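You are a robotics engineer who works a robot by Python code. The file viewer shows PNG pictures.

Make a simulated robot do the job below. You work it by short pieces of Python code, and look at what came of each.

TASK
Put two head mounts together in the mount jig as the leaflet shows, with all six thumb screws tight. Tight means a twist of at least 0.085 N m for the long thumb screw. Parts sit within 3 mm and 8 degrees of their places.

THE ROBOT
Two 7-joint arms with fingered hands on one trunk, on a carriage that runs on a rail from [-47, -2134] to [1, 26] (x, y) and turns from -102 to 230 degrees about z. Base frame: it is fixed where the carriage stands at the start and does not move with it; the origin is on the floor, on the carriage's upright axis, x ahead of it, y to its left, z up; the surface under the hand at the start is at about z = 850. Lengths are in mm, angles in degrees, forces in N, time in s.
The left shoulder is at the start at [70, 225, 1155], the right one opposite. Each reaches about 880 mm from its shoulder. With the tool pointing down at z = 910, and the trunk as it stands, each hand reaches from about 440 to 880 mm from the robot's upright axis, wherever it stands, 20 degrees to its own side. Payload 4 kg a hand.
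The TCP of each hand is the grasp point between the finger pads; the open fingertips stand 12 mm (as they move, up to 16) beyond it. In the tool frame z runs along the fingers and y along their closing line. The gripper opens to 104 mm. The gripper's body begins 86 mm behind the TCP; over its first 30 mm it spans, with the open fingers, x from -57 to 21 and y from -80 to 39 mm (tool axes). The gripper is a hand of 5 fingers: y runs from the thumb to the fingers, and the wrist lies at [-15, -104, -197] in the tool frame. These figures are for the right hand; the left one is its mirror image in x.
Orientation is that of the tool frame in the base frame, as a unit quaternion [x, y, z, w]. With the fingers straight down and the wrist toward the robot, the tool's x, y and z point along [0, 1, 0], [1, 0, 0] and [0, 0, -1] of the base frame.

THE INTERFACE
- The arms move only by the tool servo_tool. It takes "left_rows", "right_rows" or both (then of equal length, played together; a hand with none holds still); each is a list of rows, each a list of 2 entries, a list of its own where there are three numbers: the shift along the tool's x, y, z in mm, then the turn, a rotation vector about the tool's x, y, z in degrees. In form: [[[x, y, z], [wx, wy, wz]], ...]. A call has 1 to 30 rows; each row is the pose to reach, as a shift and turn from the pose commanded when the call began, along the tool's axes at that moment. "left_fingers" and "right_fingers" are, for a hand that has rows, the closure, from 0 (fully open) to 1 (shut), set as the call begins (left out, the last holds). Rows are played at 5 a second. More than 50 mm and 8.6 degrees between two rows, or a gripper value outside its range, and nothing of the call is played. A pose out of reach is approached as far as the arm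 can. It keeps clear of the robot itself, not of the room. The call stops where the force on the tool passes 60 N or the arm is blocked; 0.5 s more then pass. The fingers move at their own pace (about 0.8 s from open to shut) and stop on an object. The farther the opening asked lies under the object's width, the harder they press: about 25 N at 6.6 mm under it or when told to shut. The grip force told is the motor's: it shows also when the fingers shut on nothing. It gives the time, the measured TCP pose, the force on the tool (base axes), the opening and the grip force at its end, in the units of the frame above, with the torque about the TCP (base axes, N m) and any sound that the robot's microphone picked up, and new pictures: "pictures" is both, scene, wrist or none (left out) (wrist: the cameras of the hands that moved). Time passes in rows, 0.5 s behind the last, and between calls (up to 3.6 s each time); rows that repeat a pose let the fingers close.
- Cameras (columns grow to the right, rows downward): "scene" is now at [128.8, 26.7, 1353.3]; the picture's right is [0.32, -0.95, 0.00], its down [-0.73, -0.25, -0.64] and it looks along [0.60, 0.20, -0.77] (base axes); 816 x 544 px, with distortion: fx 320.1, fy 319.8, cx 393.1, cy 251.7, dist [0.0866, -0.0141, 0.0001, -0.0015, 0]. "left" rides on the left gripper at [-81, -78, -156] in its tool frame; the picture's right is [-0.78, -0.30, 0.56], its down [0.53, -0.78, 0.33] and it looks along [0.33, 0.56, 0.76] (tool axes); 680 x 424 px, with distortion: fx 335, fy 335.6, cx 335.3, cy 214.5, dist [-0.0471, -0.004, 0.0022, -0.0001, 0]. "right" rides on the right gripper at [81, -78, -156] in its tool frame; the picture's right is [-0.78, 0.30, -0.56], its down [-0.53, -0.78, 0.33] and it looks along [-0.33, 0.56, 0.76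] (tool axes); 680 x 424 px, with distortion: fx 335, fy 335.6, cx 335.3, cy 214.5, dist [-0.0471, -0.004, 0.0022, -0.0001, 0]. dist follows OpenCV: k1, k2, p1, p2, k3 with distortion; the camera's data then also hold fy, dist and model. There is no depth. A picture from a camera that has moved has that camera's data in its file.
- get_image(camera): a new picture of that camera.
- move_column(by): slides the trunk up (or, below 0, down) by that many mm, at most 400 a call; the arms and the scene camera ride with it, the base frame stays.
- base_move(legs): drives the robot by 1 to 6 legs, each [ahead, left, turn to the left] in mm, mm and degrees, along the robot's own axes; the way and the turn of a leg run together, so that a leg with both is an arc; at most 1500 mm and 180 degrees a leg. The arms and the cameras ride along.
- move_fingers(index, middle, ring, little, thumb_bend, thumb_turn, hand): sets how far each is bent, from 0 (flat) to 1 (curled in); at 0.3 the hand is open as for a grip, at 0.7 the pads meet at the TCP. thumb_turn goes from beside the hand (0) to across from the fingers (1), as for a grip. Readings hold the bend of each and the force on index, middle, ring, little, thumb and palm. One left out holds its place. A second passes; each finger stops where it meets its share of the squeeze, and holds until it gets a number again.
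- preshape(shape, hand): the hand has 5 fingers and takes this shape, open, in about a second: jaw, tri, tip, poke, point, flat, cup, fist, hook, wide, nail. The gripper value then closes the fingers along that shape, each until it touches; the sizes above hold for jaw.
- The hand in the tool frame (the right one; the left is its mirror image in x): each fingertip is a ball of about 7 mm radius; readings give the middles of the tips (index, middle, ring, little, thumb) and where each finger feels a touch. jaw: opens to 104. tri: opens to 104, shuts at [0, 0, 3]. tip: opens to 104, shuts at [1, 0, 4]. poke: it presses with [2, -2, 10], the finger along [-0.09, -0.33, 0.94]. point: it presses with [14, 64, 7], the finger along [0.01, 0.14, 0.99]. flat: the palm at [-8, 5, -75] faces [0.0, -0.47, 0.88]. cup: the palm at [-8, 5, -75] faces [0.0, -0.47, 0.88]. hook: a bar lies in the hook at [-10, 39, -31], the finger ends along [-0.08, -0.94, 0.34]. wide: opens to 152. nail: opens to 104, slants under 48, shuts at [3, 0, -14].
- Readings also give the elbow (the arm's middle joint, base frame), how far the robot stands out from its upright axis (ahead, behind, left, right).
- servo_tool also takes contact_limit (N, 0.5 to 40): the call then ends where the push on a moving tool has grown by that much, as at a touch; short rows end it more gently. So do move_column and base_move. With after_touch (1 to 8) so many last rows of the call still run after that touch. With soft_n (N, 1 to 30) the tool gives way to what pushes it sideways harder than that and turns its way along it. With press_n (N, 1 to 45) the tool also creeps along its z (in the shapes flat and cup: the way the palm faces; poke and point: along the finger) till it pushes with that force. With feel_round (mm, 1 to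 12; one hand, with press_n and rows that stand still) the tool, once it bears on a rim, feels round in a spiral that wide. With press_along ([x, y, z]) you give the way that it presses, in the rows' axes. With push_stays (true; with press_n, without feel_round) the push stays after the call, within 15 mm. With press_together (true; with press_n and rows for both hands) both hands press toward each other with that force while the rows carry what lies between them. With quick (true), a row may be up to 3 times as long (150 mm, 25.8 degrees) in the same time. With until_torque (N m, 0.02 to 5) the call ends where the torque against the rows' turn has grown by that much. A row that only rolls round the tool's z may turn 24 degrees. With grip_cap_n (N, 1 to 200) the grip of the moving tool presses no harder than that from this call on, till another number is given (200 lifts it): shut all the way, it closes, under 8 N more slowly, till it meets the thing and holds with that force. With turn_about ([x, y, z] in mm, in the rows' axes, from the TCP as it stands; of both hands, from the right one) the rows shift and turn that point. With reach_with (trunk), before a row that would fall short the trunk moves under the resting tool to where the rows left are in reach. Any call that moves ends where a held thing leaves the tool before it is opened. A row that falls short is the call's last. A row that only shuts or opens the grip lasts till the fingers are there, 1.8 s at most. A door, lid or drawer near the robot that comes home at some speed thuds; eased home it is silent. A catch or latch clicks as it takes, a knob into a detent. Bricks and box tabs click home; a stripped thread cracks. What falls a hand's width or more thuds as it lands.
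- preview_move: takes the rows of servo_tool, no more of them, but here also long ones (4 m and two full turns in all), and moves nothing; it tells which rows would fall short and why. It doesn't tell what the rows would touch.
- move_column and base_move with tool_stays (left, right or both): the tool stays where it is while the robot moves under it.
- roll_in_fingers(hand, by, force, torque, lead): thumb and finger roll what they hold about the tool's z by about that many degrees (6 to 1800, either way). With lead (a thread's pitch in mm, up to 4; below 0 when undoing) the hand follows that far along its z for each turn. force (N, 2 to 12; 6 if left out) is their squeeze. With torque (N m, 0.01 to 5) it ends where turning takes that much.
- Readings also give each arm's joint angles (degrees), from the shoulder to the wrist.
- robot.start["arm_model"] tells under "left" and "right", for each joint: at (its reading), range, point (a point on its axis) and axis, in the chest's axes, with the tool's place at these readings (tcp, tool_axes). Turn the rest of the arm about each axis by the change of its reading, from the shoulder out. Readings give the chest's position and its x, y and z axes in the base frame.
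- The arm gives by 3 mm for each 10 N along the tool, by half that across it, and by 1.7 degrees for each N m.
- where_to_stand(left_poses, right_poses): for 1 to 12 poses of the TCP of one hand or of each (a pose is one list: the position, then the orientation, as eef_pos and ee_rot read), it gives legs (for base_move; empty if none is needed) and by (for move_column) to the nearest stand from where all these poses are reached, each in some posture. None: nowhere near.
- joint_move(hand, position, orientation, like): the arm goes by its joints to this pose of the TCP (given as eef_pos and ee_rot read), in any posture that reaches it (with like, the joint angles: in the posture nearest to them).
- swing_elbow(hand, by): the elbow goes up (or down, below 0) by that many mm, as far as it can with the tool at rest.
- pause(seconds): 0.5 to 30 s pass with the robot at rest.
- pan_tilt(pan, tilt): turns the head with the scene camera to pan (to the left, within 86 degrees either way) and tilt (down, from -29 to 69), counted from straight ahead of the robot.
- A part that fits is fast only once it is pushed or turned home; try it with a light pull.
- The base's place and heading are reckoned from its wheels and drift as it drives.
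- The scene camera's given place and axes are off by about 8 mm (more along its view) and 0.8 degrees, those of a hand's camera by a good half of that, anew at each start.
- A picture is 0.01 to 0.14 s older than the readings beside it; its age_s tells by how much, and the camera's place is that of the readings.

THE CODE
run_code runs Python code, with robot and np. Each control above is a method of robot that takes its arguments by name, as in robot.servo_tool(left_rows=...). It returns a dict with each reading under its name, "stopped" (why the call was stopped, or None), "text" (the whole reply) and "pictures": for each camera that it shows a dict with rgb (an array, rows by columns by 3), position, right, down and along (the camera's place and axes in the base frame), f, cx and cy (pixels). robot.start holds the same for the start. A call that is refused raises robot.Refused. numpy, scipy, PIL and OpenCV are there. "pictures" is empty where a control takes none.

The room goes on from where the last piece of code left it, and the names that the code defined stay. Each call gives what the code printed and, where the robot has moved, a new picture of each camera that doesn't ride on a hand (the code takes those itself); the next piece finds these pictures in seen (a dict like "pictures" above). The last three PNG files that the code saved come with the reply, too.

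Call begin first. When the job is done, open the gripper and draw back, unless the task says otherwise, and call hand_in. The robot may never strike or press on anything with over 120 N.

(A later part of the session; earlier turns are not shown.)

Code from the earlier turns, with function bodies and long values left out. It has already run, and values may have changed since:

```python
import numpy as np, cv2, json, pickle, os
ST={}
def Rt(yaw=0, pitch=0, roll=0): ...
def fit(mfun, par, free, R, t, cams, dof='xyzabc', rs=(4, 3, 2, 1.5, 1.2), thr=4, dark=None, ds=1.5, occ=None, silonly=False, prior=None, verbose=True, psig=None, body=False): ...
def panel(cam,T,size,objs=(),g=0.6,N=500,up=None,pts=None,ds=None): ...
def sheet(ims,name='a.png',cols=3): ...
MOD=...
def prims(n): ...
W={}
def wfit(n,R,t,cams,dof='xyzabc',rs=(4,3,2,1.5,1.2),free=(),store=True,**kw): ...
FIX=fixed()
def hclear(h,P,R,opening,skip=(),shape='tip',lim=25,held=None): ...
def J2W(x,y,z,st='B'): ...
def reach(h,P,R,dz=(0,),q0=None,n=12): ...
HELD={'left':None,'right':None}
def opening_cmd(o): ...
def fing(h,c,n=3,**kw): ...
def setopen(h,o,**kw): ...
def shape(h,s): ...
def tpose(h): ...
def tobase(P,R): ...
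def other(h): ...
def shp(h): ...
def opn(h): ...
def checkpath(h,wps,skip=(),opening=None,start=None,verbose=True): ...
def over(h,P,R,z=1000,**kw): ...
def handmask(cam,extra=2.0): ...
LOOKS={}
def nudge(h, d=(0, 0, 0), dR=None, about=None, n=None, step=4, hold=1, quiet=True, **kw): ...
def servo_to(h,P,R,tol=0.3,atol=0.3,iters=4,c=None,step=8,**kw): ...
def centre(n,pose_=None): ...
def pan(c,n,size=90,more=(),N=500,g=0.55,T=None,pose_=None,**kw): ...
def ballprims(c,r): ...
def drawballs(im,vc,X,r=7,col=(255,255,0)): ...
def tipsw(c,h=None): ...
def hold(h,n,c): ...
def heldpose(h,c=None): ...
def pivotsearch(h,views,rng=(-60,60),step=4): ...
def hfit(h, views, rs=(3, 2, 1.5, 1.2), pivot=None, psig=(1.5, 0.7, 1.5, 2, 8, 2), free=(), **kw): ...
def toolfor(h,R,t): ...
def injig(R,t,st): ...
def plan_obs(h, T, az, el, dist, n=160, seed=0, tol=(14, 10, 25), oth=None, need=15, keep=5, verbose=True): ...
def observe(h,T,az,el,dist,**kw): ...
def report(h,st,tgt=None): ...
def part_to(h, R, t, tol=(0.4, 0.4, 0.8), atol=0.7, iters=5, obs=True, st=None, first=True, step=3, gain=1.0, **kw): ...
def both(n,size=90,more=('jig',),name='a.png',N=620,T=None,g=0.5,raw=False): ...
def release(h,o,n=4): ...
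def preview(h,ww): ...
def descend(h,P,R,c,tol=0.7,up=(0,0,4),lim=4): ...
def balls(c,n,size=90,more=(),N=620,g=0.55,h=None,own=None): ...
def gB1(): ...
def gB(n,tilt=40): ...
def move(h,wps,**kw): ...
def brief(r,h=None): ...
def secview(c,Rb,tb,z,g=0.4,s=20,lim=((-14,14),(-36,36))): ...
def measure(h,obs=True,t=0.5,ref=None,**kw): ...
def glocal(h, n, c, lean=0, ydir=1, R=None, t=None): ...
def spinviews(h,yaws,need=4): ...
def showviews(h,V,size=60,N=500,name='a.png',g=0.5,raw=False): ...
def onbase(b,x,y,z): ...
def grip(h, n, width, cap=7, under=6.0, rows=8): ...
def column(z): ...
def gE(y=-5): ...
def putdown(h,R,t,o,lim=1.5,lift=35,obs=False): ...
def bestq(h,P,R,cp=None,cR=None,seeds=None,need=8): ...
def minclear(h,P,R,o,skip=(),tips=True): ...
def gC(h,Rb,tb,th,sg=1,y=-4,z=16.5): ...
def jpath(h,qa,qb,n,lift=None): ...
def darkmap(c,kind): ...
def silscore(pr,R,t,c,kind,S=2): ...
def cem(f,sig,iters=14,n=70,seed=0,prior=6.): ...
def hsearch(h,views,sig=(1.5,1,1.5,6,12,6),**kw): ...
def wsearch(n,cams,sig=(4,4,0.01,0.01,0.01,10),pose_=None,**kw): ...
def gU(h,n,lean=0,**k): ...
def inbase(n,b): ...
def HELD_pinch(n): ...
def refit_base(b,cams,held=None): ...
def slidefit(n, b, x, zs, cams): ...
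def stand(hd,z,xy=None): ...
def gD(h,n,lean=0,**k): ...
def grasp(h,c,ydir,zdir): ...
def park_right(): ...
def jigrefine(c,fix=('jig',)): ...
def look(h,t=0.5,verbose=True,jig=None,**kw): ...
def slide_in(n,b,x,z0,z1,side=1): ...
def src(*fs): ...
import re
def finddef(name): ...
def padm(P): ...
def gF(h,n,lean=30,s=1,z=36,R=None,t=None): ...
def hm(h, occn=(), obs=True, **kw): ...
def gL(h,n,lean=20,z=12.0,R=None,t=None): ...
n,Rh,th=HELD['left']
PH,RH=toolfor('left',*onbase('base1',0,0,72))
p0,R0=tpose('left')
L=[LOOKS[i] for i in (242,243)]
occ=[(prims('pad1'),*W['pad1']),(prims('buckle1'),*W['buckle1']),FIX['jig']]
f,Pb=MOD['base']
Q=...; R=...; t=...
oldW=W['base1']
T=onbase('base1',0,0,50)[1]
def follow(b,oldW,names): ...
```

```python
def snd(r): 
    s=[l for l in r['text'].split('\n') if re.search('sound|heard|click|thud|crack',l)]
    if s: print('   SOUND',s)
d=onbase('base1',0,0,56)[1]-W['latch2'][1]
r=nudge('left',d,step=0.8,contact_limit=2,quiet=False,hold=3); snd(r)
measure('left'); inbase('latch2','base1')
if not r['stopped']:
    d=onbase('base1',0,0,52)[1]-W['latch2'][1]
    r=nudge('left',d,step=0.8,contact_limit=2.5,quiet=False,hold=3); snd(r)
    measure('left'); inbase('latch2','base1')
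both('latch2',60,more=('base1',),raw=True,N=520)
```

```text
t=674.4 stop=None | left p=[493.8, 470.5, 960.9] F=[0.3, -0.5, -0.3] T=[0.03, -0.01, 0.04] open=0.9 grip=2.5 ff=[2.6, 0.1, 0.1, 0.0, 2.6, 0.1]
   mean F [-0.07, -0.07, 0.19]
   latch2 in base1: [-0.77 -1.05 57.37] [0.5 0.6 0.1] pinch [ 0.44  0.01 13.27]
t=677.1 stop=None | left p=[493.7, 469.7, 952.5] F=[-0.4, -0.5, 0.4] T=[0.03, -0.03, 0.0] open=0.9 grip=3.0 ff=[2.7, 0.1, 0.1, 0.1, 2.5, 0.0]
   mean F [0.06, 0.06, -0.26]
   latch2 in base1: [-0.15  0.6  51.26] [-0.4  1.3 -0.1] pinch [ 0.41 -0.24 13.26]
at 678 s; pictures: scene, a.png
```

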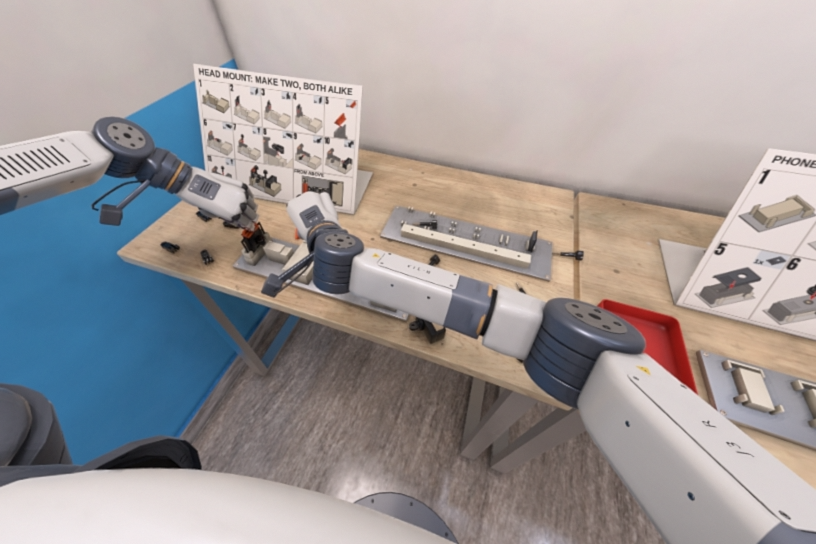

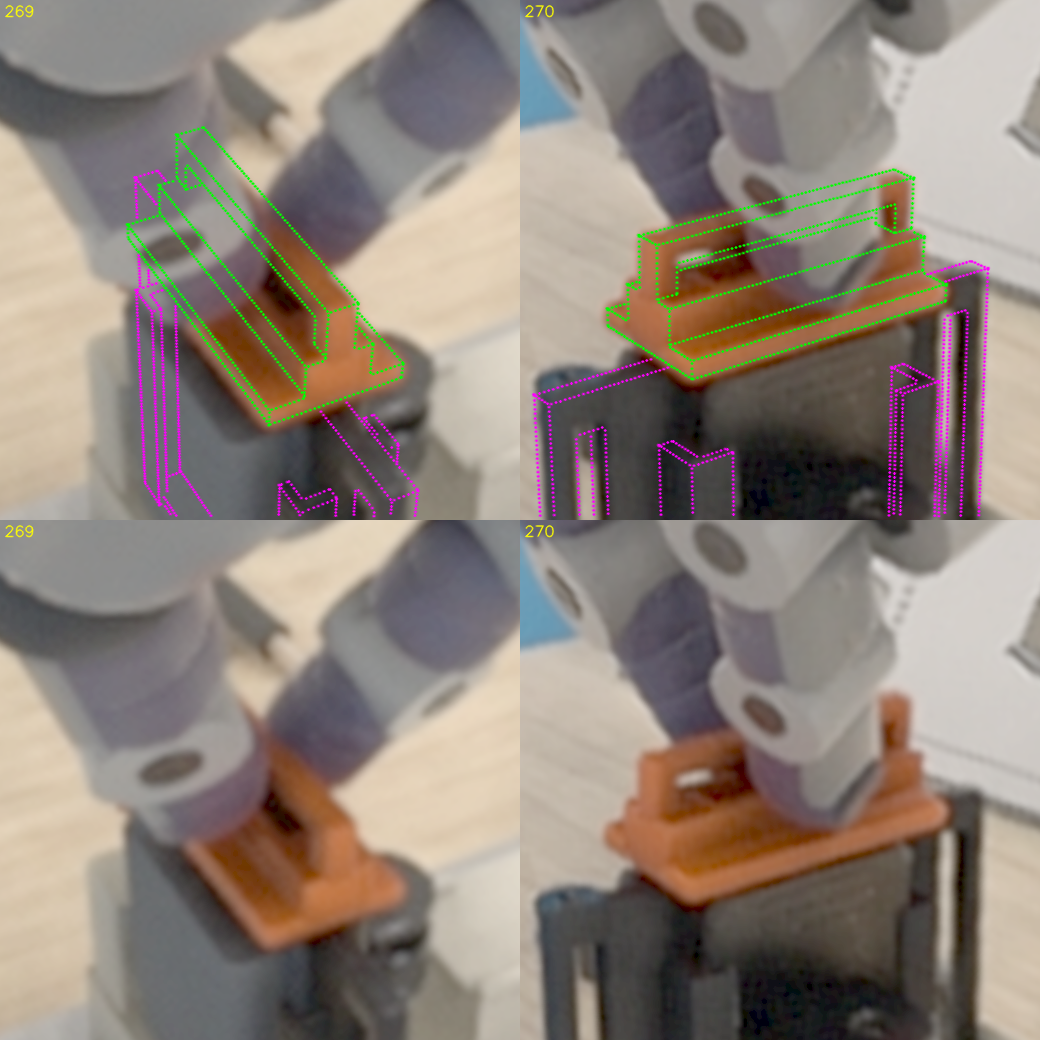

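```python
r=nudge('left',[0,0,-4],step=0.5,contact_limit=5,quiet=False,hold=3); snd(r)
measure('left'); inbase('latch2','base1')
print(r['text'])
both('latch2',60,more=('base1',),raw=True,N=520)
```

```text
t=680.0 stop=None | left p=[494.1, 468.1, 952.4] F=[-1.0, -0.7, 2.3] T=[-0.01, -0.02, -0.05] open=2.8 grip=5.9 ff=[7.5, 0.0, 0.0, 0.0, 5.8, 0.0]
   heard: snap
   mean F [-0.8, -0.46, 3.2]
   SOUND ['heard: snap']
hfit latch2 good 0.15 pinch in part [ 1.07  0.22 12.04] change rot [ 0.4 -0.3 -0.7] pos [ 0.03 -0.59 -1.33] sd [0.18 0.24 0.21 1.11 0.73 0.96] {}
   latch2 in base1: [ 0.19  0.17 50.58] [-0.7  1.4  0.7] pinch [ 1.07  0.22 12.04]
time: 680.0
left_eef_pos: [494.1, 468.1, 952.4]
left_ee_rot: [0.984, 0.006, 0.18, 0.011]
left_wrist_force: [-1.0, -0.7, 2.3]
left_mean force: [-0.8, -0.46, 3.2]
left_wrist_torque: [-0.01, -0.02, -0.05]
left_opening: 2.8
left_grip_force: 5.9
left_shape: tip
left_bend: [0.7, 1.0, 1.0, 1.0, 0.68, 1.0]
left_finger forces: [7.5, 0.0, 0.0, 0.0, 5.8, 0.0]
left_fingertips: [[-1.9, 5.6, 3.8], [9.3, -2.1, -58.0], [25.1, -4.7, -65.8], [36.6, -5.1, -70.5], [-0.1, -9.0, 2.9]]
left_touch: [[-2.0, 1.4, 5.1], -, -, -, [-0.9, -5.1, 2.5]]
left_joint angles: [63.1, 82.5, -77.6, 83.1, 132.3, -62.1, -112.6]
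left_elbow: [128.4, 558.3, 1221.9]
right_eef_pos: [524.6, 334.9, 975.2]
right_ee_rot: [0.317, 0.891, 0.243, 0.216]
right_wrist_force: [-0.9, -0.9, -0.5]
right_mean force: [0.05, -0.22, 0.2]
right_wrist_torque: [-0.05, 0.03, -0.02]
right_opening: 0.1
right_grip_force: 0.0
right_shape: fist
right_bend: [1.0, 1.0, 1.0, 1.0, 0.86, 0.85]
right_finger forces: [0.0, 0.1, 0.0, 0.1, 0.1, 0.0]
right_fingertips: [[5.5, -6.4, -57.1], [-9.7, -7.2, -58.6], [-24.7, -9.7, -62.9], [-37.5, -10.2, -66.4], [18.8, 17.8, -18.9]]
right_joint angles: [58.8, -14.0, -87.3, 74.3, -7.7, -47.7, 58.2]
right_elbow: [347.7, -126.3, 1075.8]
left joints allow a turn about the tool's z of: [100.0, -60.0]
trunk travel left (down, up): [-740.0, 200.0]
robot x, y, heading: [3.7, 1.7, -0.0]
stands out: [549.0, 228.0, 638.0, 2356.0]
chest position: [-0.6, -0.3, 1244.9]
chest axes: [[1.0, 0.0, 0.0005], [0.0, 1.0, 0.0004], [-0.0005, -0.0004, 1.0]]
head pan, tilt: [18.7, 50.6]
heard: snap
at 681 s; pictures: scene, a.png
```

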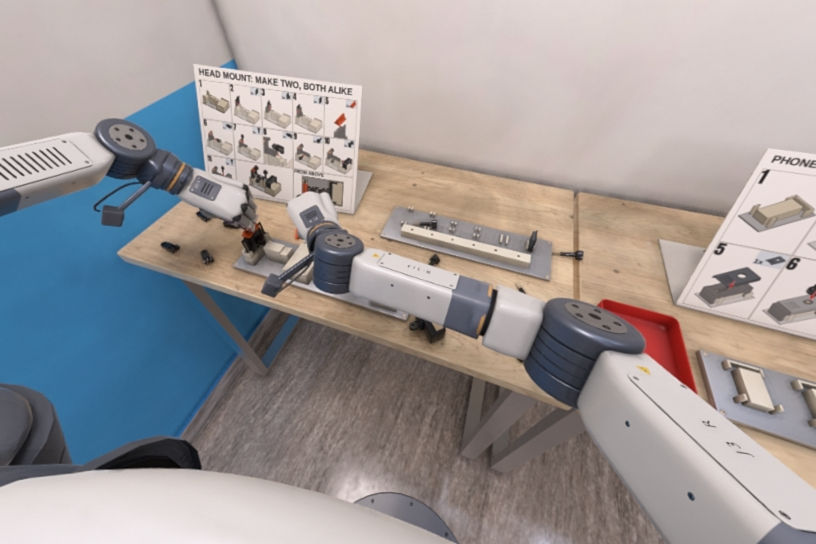

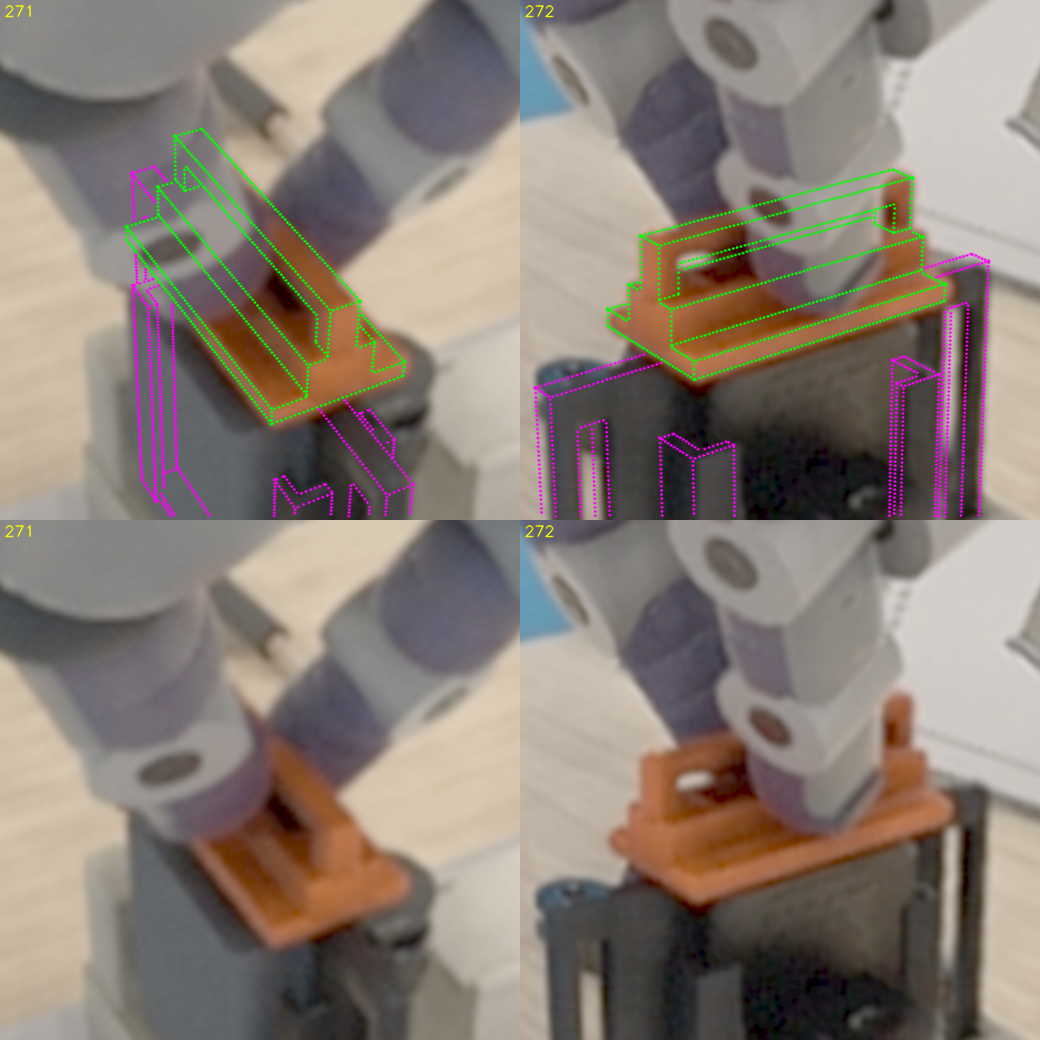

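```python
nudge('left',[0,0,1.5],step=0.75)
release('left',14,3)
nudge('left',[0,0,25],step=6)
cl=look('left'); cr=look('right')
oldW=W['base1']
occ=[(prims('pad1'),*W['pad1']),(prims('buckle1'),*W['buckle1']),(prims('latch2'),*W['latch2']),FIX['jig']]
wfit('base1',*W['base1'],[cl,cr],rs=(2.5,2,1.5,1.2),psig=[0.6,0.6,0.1,0.5,1.5,0.7],occ=occ)
follow('base1',oldW,['pad1','buckle1']); print(injig(*W['base1'],'A'))
wfit('latch2',*W['latch2'],[cl,cr],rs=(2,1.5,1.2),psig=[0.6,0.6,0.6,1,1,1]); inbase('latch2','base1')
measure.c,measure.co=cl,cr
both('latch2',90,more=('base1','buckle1','pad1'),raw=True,N=520,T=onbase('base1',0,0,40)[1])
```

```text
t=683.0 stop=None | left p=[494.5, 469.7, 951.5] F=[-0.2, 0.2, -0.1] T=[0.01, 0.01, 0.01] open=13.2 grip=0.1 ff=[0.0, 0.1, 0.0, 0.1, 0.0, 0.1]
   mean F [-0.15, 0.17, 0.07]
loc 273 left n 449 d [-0.17  1.16 -0.83  0.08 -0.1   0.01] sd 0.15 tcp [495.87 470.35 976.62]
loc 274 right n 329 d [ 0.93  0.22  0.16 -0.01  0.09  0.06] sd 0.19 tcp [525.24 334.98 974.51]
base1 fit n=627 good=0.26 rms=0.19 t=[496.47 470.27 886.12] eul=[  0.6  -0.1 -91.3] sd=[0.23 0.21 0.09 0.34 0.39 0.17]
(array([ 0.04,  0.94, 35.57]), array([ 0.6 , -0.13, -0.05]))
latch2 fit n=493 good=0.27 rms=0.18 t=[495.7  470.31 937.23] eul=[  0.1   1.4 -91. ] sd=[0.19 0.12 0.1  0.71 0.36 0.47]
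   latch2 in base1: [ 0.09 -0.24 51.12] [-0.5  1.5  0.3] pinch None
at 686 s; pictures: scene, a.png
```

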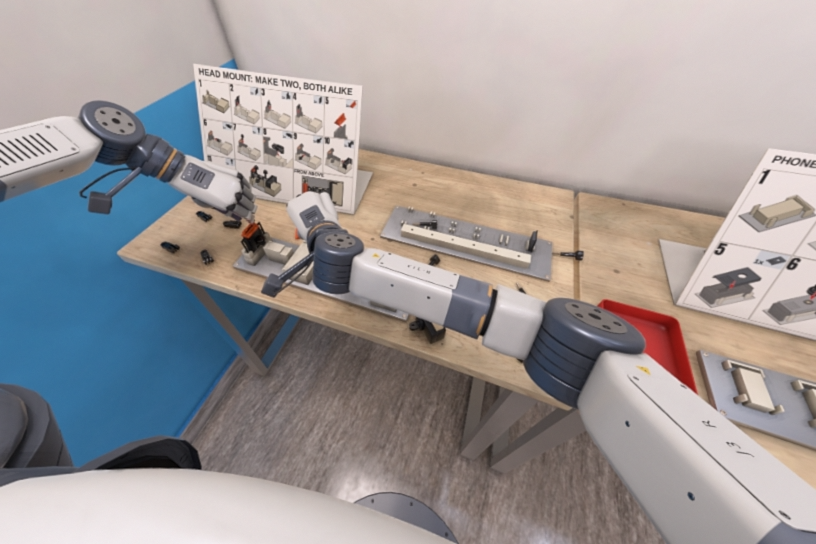

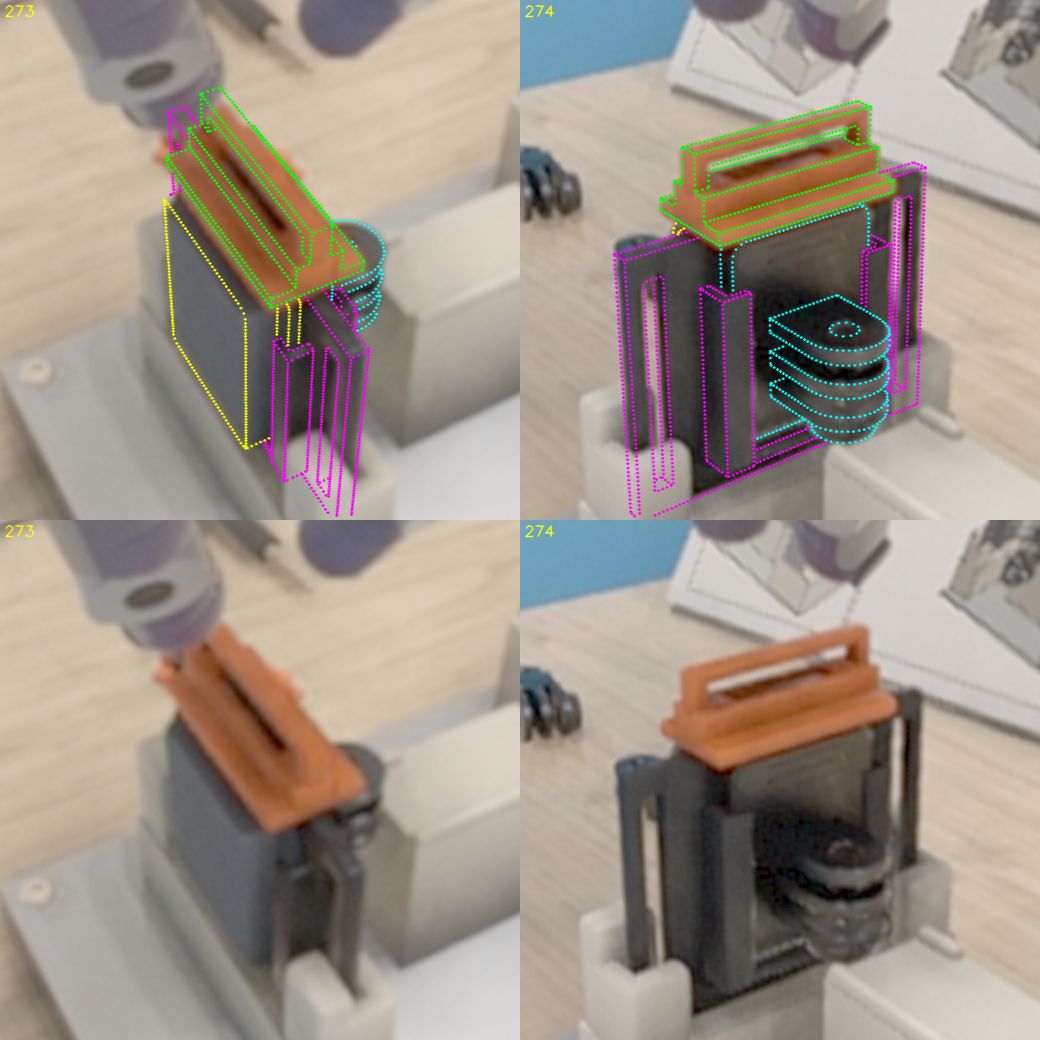

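```python
p0,R0=tpose('right'); move('right',[(p0+[-20,-60,40],R0),(np.array([500,100,1060.]),Rt(40,25)),(np.array([500,-100,1090.]),Rt(20,20)),(np.array([500,-400,1150.]),Rt(-10,10))])
setopen('left',22)
GP,GR=gF('left','pad2')
p0,R0=tpose('left')
move('left',[(p0+[0,0,45],R0),(np.array([600,200,1030.]),GR),(GP+[-20,20,75],GR),(GP+[0,0,45],GR)])
c3=look('left')
move('left',[(GP+[0,0,22],GR)],step=8)
c4=look('left')
occ=[FIX['rack']]
wfit('pad2',*W['pad2'],[c3,c4,LOOKS[210]],psig=[2,2,0.05,0.2,3,2],rs=(2,1.5,1.2),occ=occ)
sheet([pan(c3,'pad2',110,more=('rack',),N=560),balls(c4,'pad2',110,more=('rack',),N=560)],'a.png',2)
```

```text
path: near [] margin 7 q [75, 87, -59, 124, 64, -72, 49] 
  path: near [] margin 23 q [67, 0, -66, 49, 72, -44, -62] 
loc 275 left n 586 d [-0.99  1.36 -0.26  0.05  0.05 -0.  ] sd 0.11 tcp [ 711.53 -118.88  942.78]
  path: near [] margin 23 q [71, 0, -80, 46, 85, -37, -62] 
loc 276 left n 489 d [-0.3   1.15 -1.06 -0.02 -0.03 -0.01] sd 0.09 tcp [ 712.4  -120.69  921.55]
pad2 fit n=676 good=0.33 rms=0.18 t=[ 714.86 -125.16  858.64] eul=[  0.2  -2.8 -90.1] sd=[0.37 0.13 0.05 0.17 0.61 0.22]
at 702 s; pictures: scene, a.png
```

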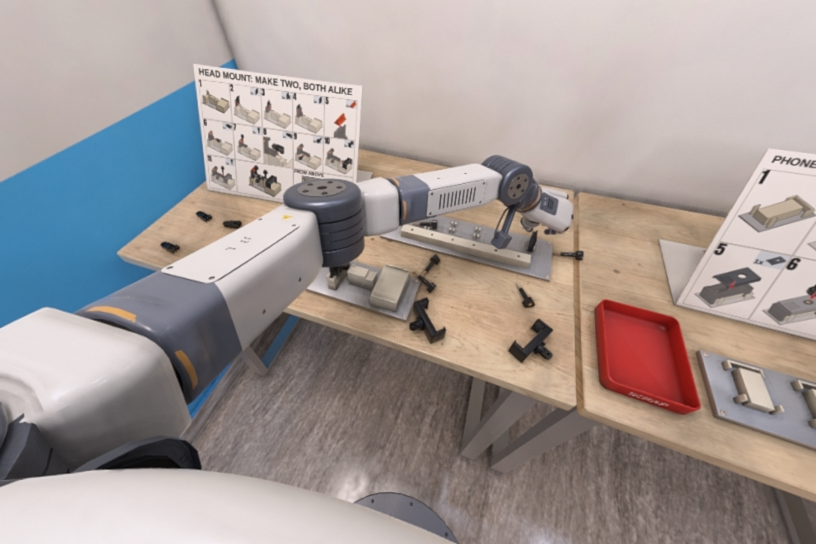

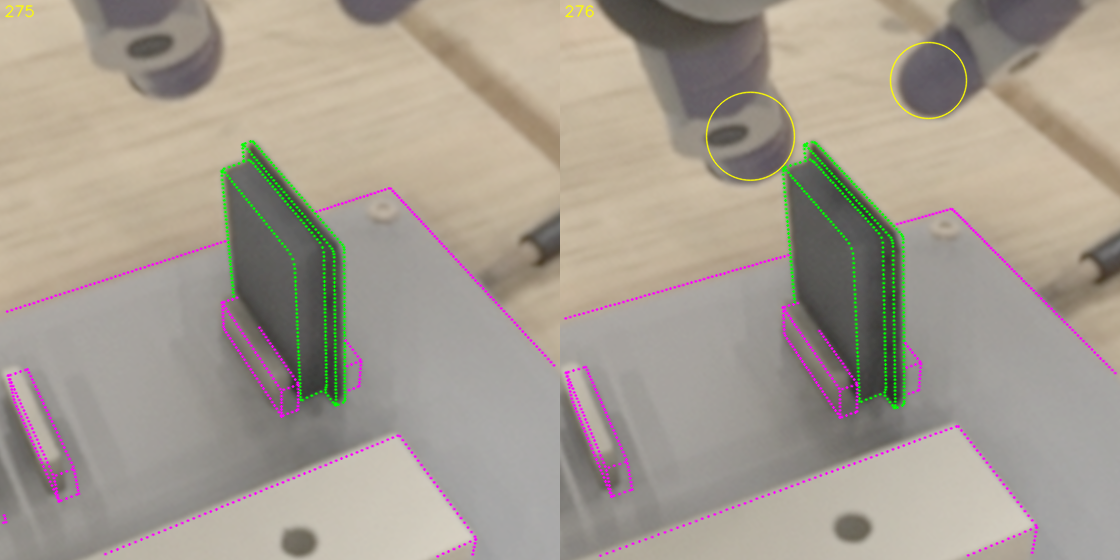

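```python
GP,GR=gF('left','pad2',z=36.5)
c=descend('left',GP,GR,c4,tol=1.0)
Rn,tn=W['pad2']; print('tips in pad',[(Rn.T@(x-tn)).round(1) for x in tipsw(c)])
c=grip('left','pad2',8.6,cap=6)
r=nudge('left',[0,0,12],step=2.5,quiet=False,contact_limit=4)
assert not r['stopped'] and r['left_grip_force']>3
nudge('left',[0,0,30],step=8)
measure('left',obs=False,ref=False,verbose=True)
PF,PR=toolfor('left',*onbase('base2',-2.5,0,30))
PH,RH=toolfor('left',*onbase('base2',-7,0,68))
p0,R0=tpose('left')
move('left',[(p0+[-40,30,50],R0),(np.array([590,150,1030]),RH),(PH+[0,0,25],RH),(PH,RH)],step=30)
print(ST['left_joint angles'])
move('right',[(np.array([500,-150,1080.]),Rt(20,20))])
co=observe('right',J2W(-2,0,85,'B'),50,20,210,tol=(15,10,25),oth=[(PF,PR)],n=400)
measure('left',verbose=True)
refit_base('base2',[measure.c,measure.co],'pad2'); inbase('pad2','base2')
both('pad2',130,more=('base2','buckle2','jig'),T=J2W(-4,0,100,'B'))
```

```text
servo 277 n 392 err [ 0.13 -0.3  -3.2 ] 0.26
   servo 278 n 375 err [-0.35  0.11 -0.33] 0.46
tips in pad [array([12.7,  0.9, 37.1]), array([-22.6,   0.1,  37.8])]
t=707.3 stop=None | left p=[714.5, -119.9, 897.9] F=[0.9, 0.4, 0.2] T=[0.01, -0.04, 0.04] open=6.7 grip=6.0 ff=[4.9, 0.0, 0.0, 0.1, 5.1, 0.1]
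   mean F [0.0, -0.07, -0.02]
   tips [-0.5, 9.4, 4.2] [0.6, -8.7, 2.2] ['left_touch: [[-0.6, 4.1, 2.8], -, -, -, [0.2, -4.3, 2.9]]']
t=709.0 stop=None | left p=[713.5, -119.7, 911.2] F=[0.0, -0.1, 0.7] T=[0.03, 0.0, 0.0] open=6.5 grip=5.9 ff=[5.0, 0.1, 0.0, 0.0, 5.0, 0.1]
hfit pad2 good 0.24 pinch in part [-4.76  2.33 37.14] change rot [0.2 3.7 0.8] pos [-1.32  0.78 -1.04] sd [0.48 0.45 0.96 0.5  1.2  0.72] {}
  path: near [] margin 27 q [47, 77, -53, 116, 100, -50, -71] 
[72.0, 78.7, -82.2, 115.1, 105.4, -43.5, -74.6]
  path: near [] margin 7 q [62, 61, -63, 137, 36, -66, 58] 
  obs 0.97 [543. 190. 946.] [52, 12, -83, 94, -11, -33, 47] 35 ((52, 15, 202), array([217., 133.]), 30) of 79
  obs 1.02 [540. 187. 932.] [56, 13, -84, 92, 10, -31, 40] 36 ((56, 21, 207), array([230., 129.]), 37) of 79
  path: near [] margin 7 q [46, 11, -76, 94, -7, -32, 36] 
loc 281 right n 41 d [-0.14 -0.05  0.23 -0.01  0.06  0.1 ] sd 0.33 tcp [545.91 188.13 947.22]
hfit pad2 good 0.20 pinch in part [-5.67  1.34 37.13] change rot [ 1.8 -3.5  1.5] pos [0.84 0.93 0.51] sd [0.16 0.22 0.14 0.39 0.46 0.57] {}
base2 fit n=1145 good=0.18 rms=0.21 t=[491.46 270.24 886.42] eul=[  0.5   2.4 -91.2] sd=[0.15 0.14 0.08 0.24 0.23 0.15]
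   pad2 in base2: [-8.47  0.51 68.5 ] [-3.6  1.  -0.8] pinch [-5.67  1.34 37.13]
at 723 s; pictures: scene, a.png
```

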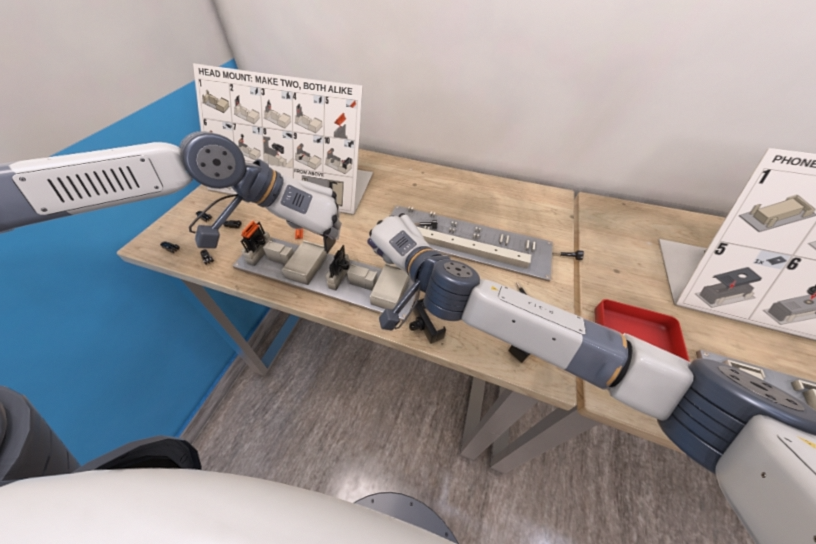

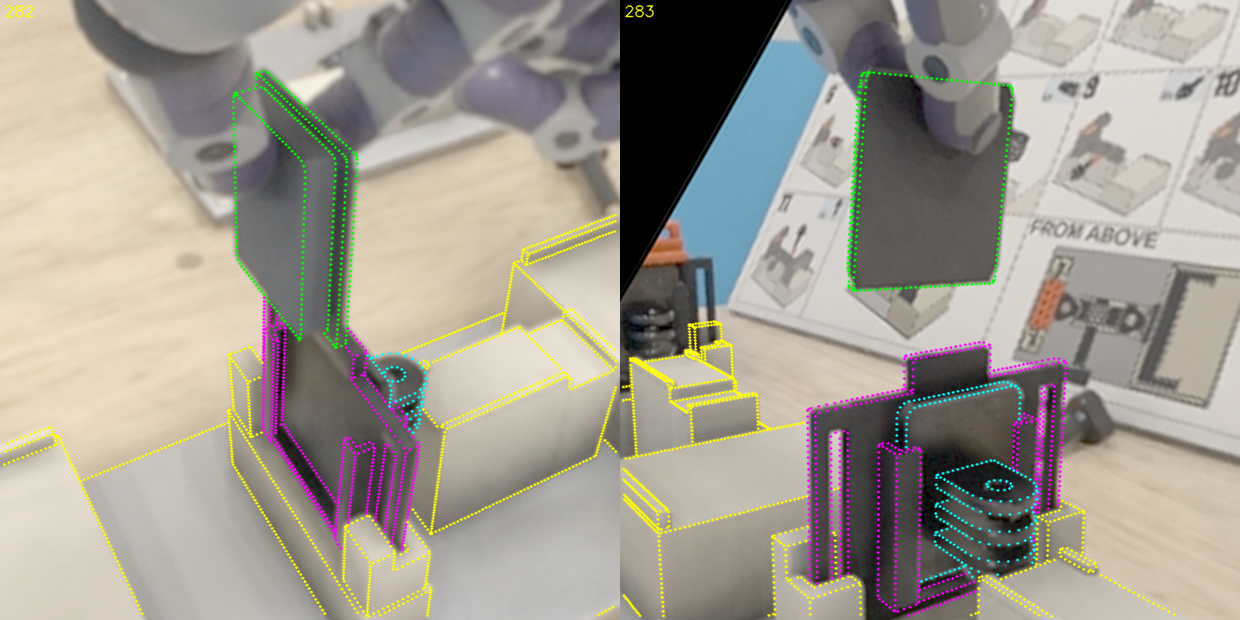

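```python
part_to('left',*onbase('base2',-6,0,60),tol=(1,1,2),atol=1,first=False,iters=2,contact_limit=2.5); inbase('pad2','base2')
part_to('left',*onbase('base2',-4.2,0,45),tol=(0.8,0.8,1.5),atol=1.5,first=False,iters=2,contact_limit=2.5); inbase('pad2','base2')
part_to('left',*onbase('base2',-2.0,0,43),tol=(0.5,0.8,1.2),atol=2,first=False,iters=3,contact_limit=2.5,step=1.5); inbase('pad2','base2')
both('pad2',80,more=('base2','buckle2'),T=J2W(-4,0,85,'B'),raw=True,N=520)
```

```text
part err (jig axes) [ 2.11 -0.43 -8.6 ] 3.78
   part err (jig axes) [0.04 1.46 0.04] 0.93
   part err (jig axes) [-0.61  0.03 -0.09] 0.58
   pad2 in base2: [-5.39 -0.03 60.12] [ 0.2 -0.2 -0.5] pinch [-6.13  1.2  37.07]
   part err (jig axes) [  0.55   0.16 -15.16] 0.58
   part err (jig axes) [-0.68 -1.06  0.19] 0.86
   part err (jig axes) [-0.27 -0.28  0.4 ] 0.53
   pad2 in base2: [-3.91  0.27 44.61] [ 0.1 -0.1 -0.5] pinch [-6.46  0.94 37.52]
   part err (jig axes) [ 1.84 -0.26 -1.69] 0.53
   part err (jig axes) [-0.11  0.25 -0.42] 0.14
   pad2 in base2: [-1.91 -0.24 43.43] [ 0.  -0.1 -0.1] pinch [-6.49  0.92 37.62]
at 730 s; pictures: scene, a.png
```

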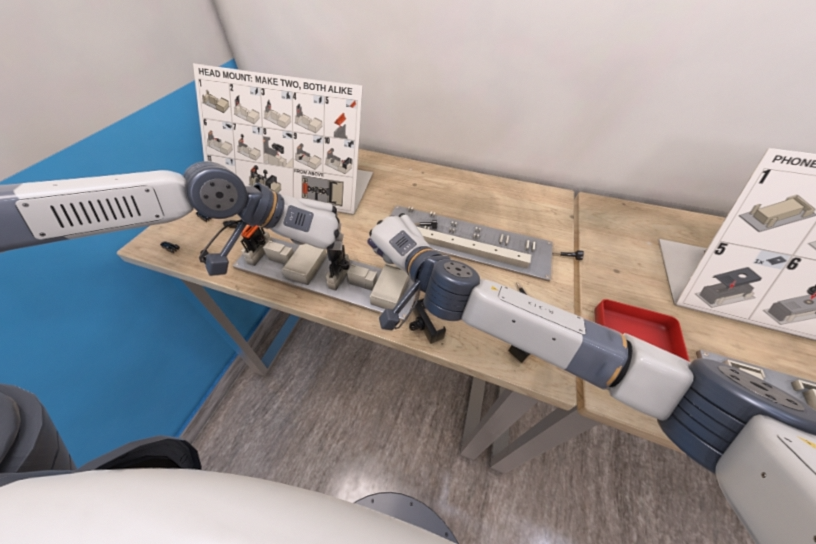

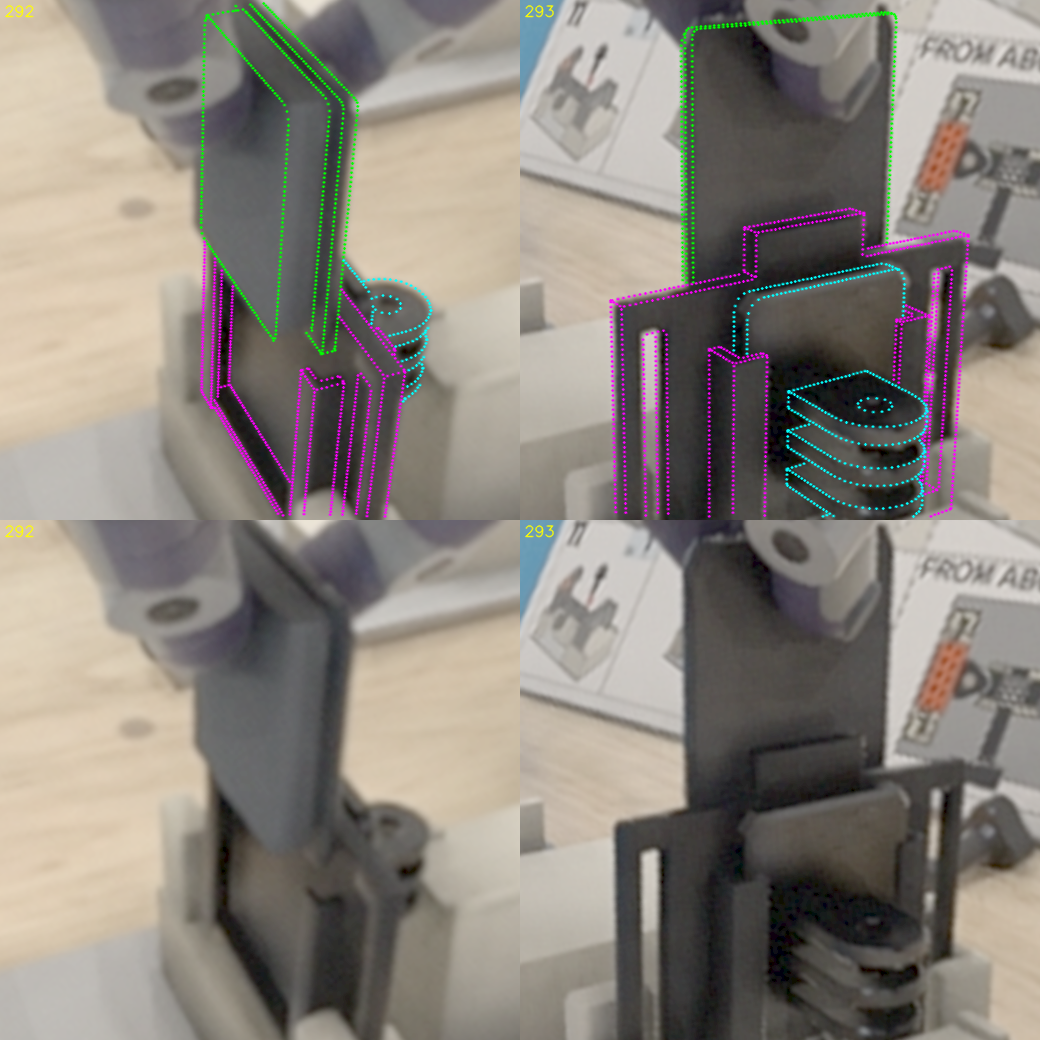

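```python
Rb,tb=W['base2']
r=nudge('left',Rb@[0.9,0.2,-1],step=0.6,contact_limit=2,quiet=False,hold=3)
r=nudge('left',Rb@[0,0,-5],step=1.0,contact_limit=2,quiet=False,hold=3)
measure('left'); inbase('pad2','base2')
if not r['stopped']:
    r=nudge('left',Rb@[0,0,-(Rb.T@(W['pad2'][1]-tb))[2]+31],step=1.0,contact_limit=2,quiet=False,hold=3)
    measure('left'); inbase('pad2','base2')
both('pad2',80,more=('base2','buckle2'),T=J2W(-4,0,80,'B'),raw=True,N=520)
```

```text
t=731.8 stop=None | left p=[492.1, 275.5, 968.1] F=[0.3, -0.3, -0.3] T=[0.01, -0.01, -0.01] open=7.6 grip=5.6 ff=[4.6, 0.0, 0.0, 0.0, 4.6, 0.0]
   mean F [0.07, 0.14, 0.01]
t=733.8 stop=None | left p=[491.1, 274.4, 964.2] F=[0.2, -0.6, 0.4] T=[-0.01, -0.01, 0.02] open=7.6 grip=5.8 ff=[4.6, 0.0, 0.1, 0.1, 4.7, 0.0]
   mean F [0.17, 0.36, 0.08]
   pad2 in base2: [-1.43  0.25 37.16] [-1.1  0.1 -0.5] pinch [-6.47  0.88 37.47]
t=736.5 stop=None | left p=[492.0, 274.5, 958.2] F=[0.3, 0.6, -0.4] T=[0.01, 0.01, 0.01] open=7.6 grip=5.8 ff=[4.5, 0.0, 0.0, 0.1, 4.7, 0.0]
   mean F [0.04, 0.0, 0.01]
   pad2 in base2: [-1.45 -0.06 31.63] [-2.1  1.  -0.9] pinch [-6.42  0.88 37.49]
at 737 s; pictures: scene, a.png
```

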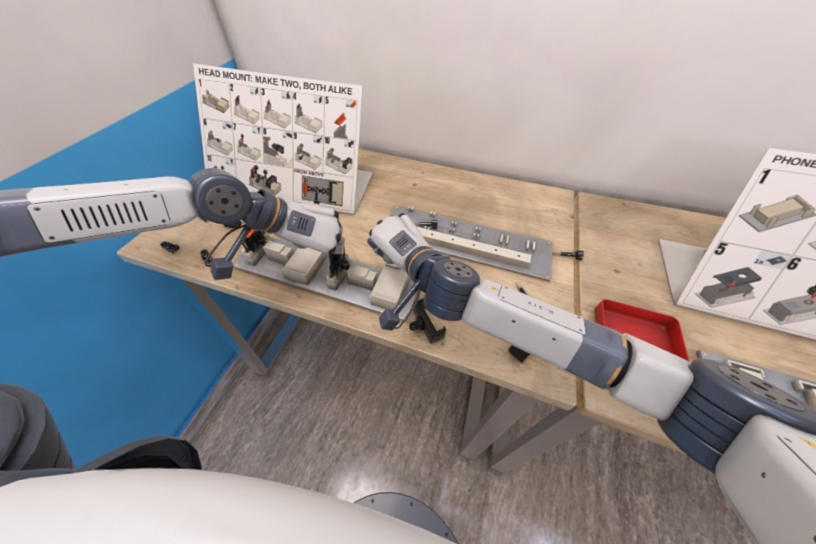

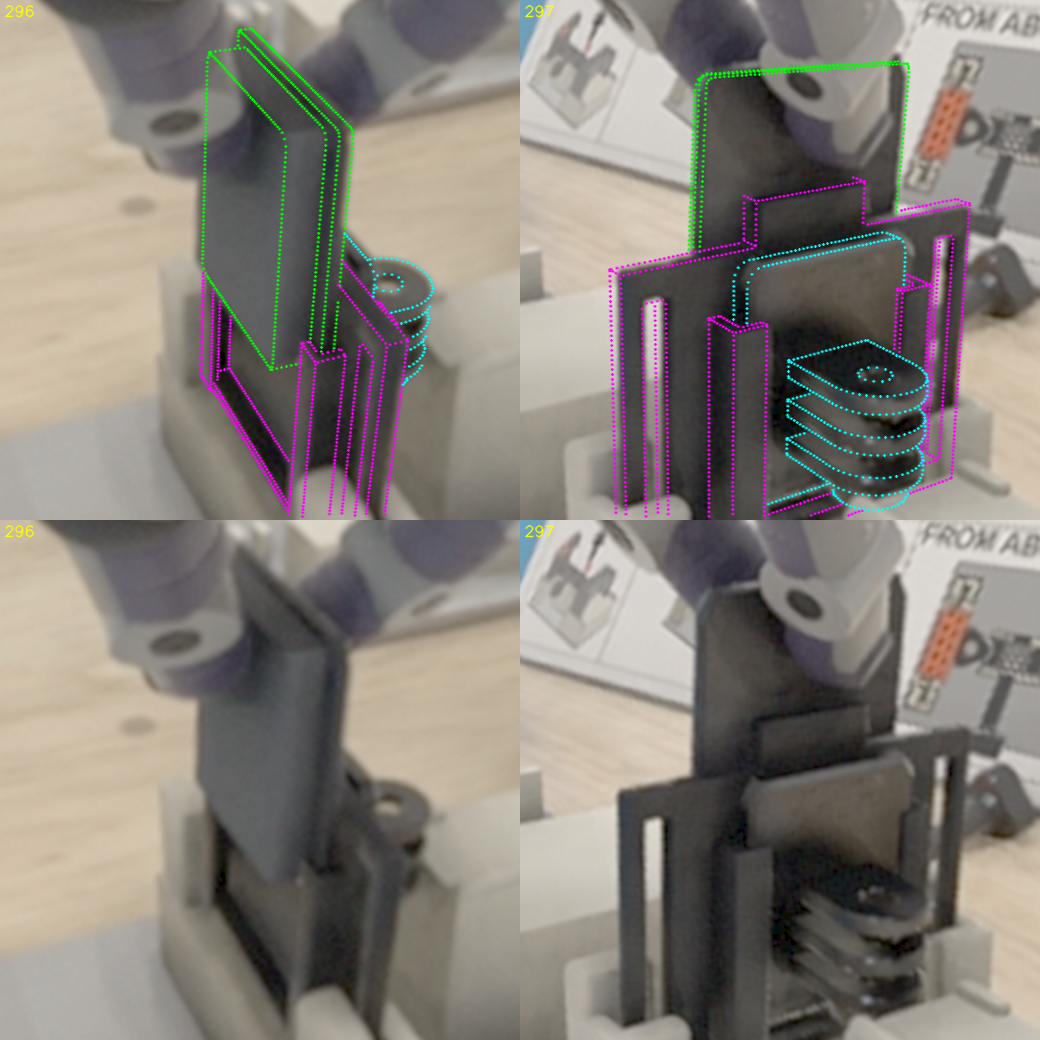

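```python
r=nudge('left',Rb@[0,0,-2],step=1.0,contact_limit=2,quiet=False,hold=2)
r=release('left',16,4); snd(r)
nudge('left',[0,0,18],step=6)
cl=look('left'); cr=look('right')
oldW=W['base2']
wfit('base2',*W['base2'],[cl,cr],rs=(2.5,2,1.5,1.2),psig=[0.6,0.6,0.1,0.5,1.5,0.7],occ=[(prims('pad2'),*onbase('base2',-2.6,0,6.5)),(prims('buckle2'),*W['buckle2']),FIX['jig']])
print(injig(*W['base2'],'B')); W['buckle2']=onbase('base2',17.3,0,25.5)
slidefit('pad2','base2',-2.4,np.arange(4,33,2.),[cl,cr])
measure.c,measure.co=cl,cr
both('pad2',80,more=('base2','buckle2'),T=J2W(-4,0,70,'B'),raw=True,N=520)
```

```text
t=738.2 stop=None | left p=[490.6, 275.5, 956.1] F=[0.1, -1.7, -0.4] T=[-0.01, 0.02, -0.01] open=7.6 grip=5.7 ff=[4.6, 0.0, 0.0, 0.0, 4.6, 0.0]
   mean F [0.41, -0.27, 0.06]
t=740.1 stop=None | left p=[490.7, 275.6, 956.0] F=[0.3, -1.0, 0.0] T=[-0.01, 0.0, -0.01] open=16.0 grip=0.0 ff=[0.0, 0.0, 0.0, 0.0, 0.0, 0.0]
   mean F [-0.01, -0.08, -0.08]
loc 298 left n 321 d [-0.14  0.86 -0.01  0.06  0.05 -0.05] sd 0.16 tcp [491.44 275.93 973.23]
loc 299 right n 42 d [-0.05  0.01  0.17 -0.01  0.06  0.1 ] sd 0.34 tcp [545.81 188.   947.26]
base2 fit n=746 good=0.26 rms=0.23 t=[492.05 271.07 886.37] eul=[  0.6   1.3 -91. ] sd=[0.18 0.22 0.08 0.29 0.26 0.15]
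(array([-0.62,  0.94, 35.83]), array([0.55, 1.26, 0.23]))
score 0.38
   pad2 in base2: [-2.16 -0.05  5.96] [ 0.3 -0.8  0.5] pinch None
at 742 s; pictures: scene, a.png
```

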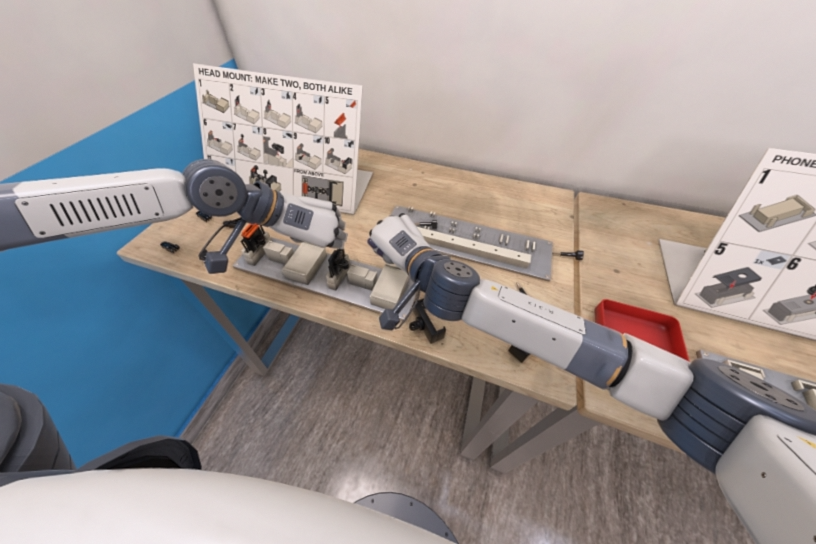

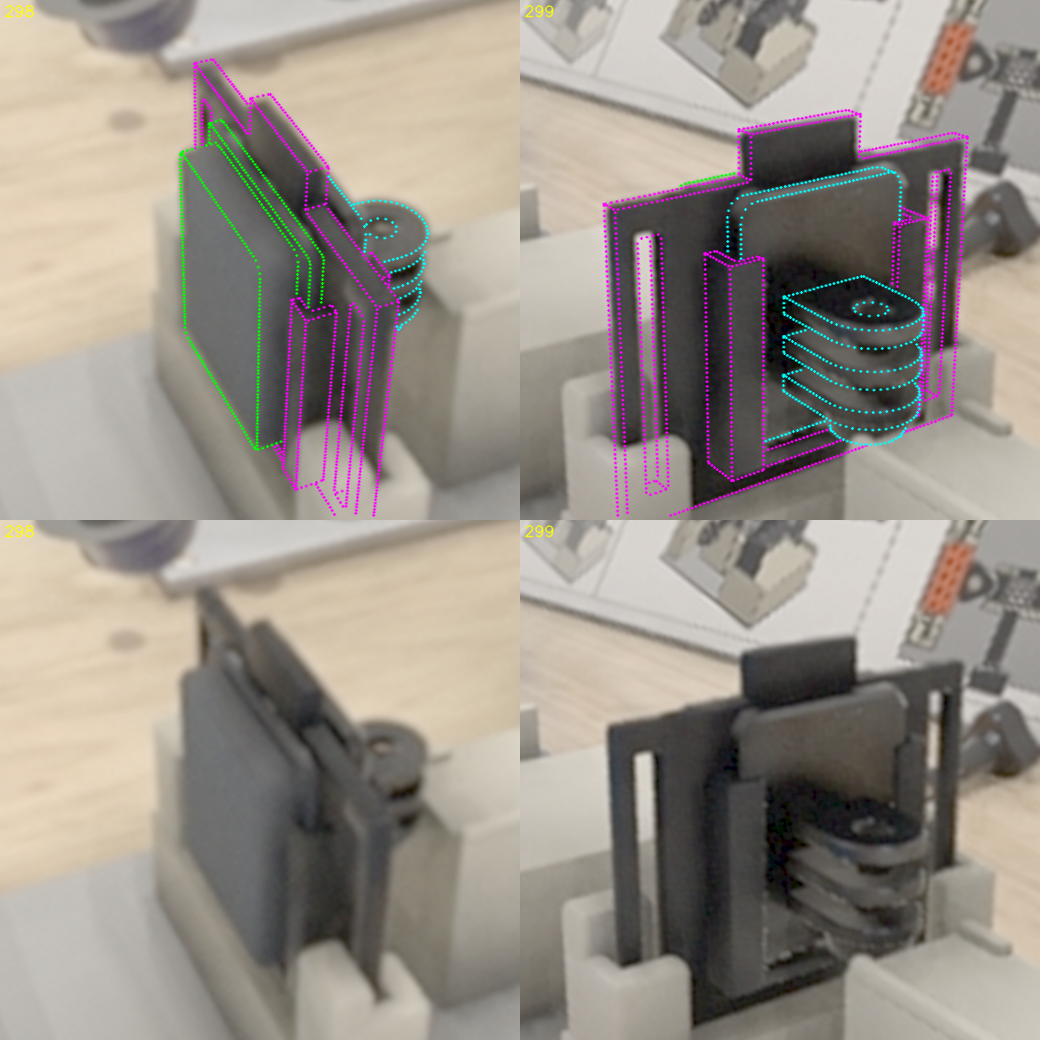

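```python
GP,GR=gL('left','latch1',15); p0,R0=tpose('left')
print(hclear('left',GP,GR,14,skip=('latch1',))[:4])
setopen('left',14)
move('left',[(p0+[0,10,35],R0),(GP+[0,0,130],GR),(GP+[0,0,50],GR)])
c1=look('left')
move('left',[(GP+[0,0,22],GR)],step=8)
c2=look('left')
wfit('latch1',*W['latch1'],[c1,c2],dof='xyc',psig=[2,2,0.5,1,3,3])
sheet([pan(c1,'latch1',70,more=(),N=460),balls(c2,'latch1',70,N=460)],'a.png',2)
```

```text
[(3.0, 'thumb', 'table'), (4.6, 'index', 'table'), (17.2, 'index2', 'table'), (18.4, 'thumb3', 'jig')]
  path: near [] margin 25 q [48, 66, -54, 79, 103, -53, -71] 
loc 300 left n 502 d [ 0.42 -0.9  -0.01 -0.02 -0.03 -0.04] sd 0.13 tcp [586.87 426.79 915.04]
  path: near [] margin 50 q [60, 67, -76, 76, 114, -44, -76] 
loc 301 left n 397 d [ 0.23  0.13  0.07 -0.01 -0.02 -0.01] sd 0.14 tcp [590.25 425.89 889.84]
latch1 fit n=498 good=0.16 rms=0.19 t=[587.65 427.67 850.54] eul=[  0.    0.  -62.9] sd=[0.13 0.1  0.44]
at 749 s; pictures: scene, a.png
```

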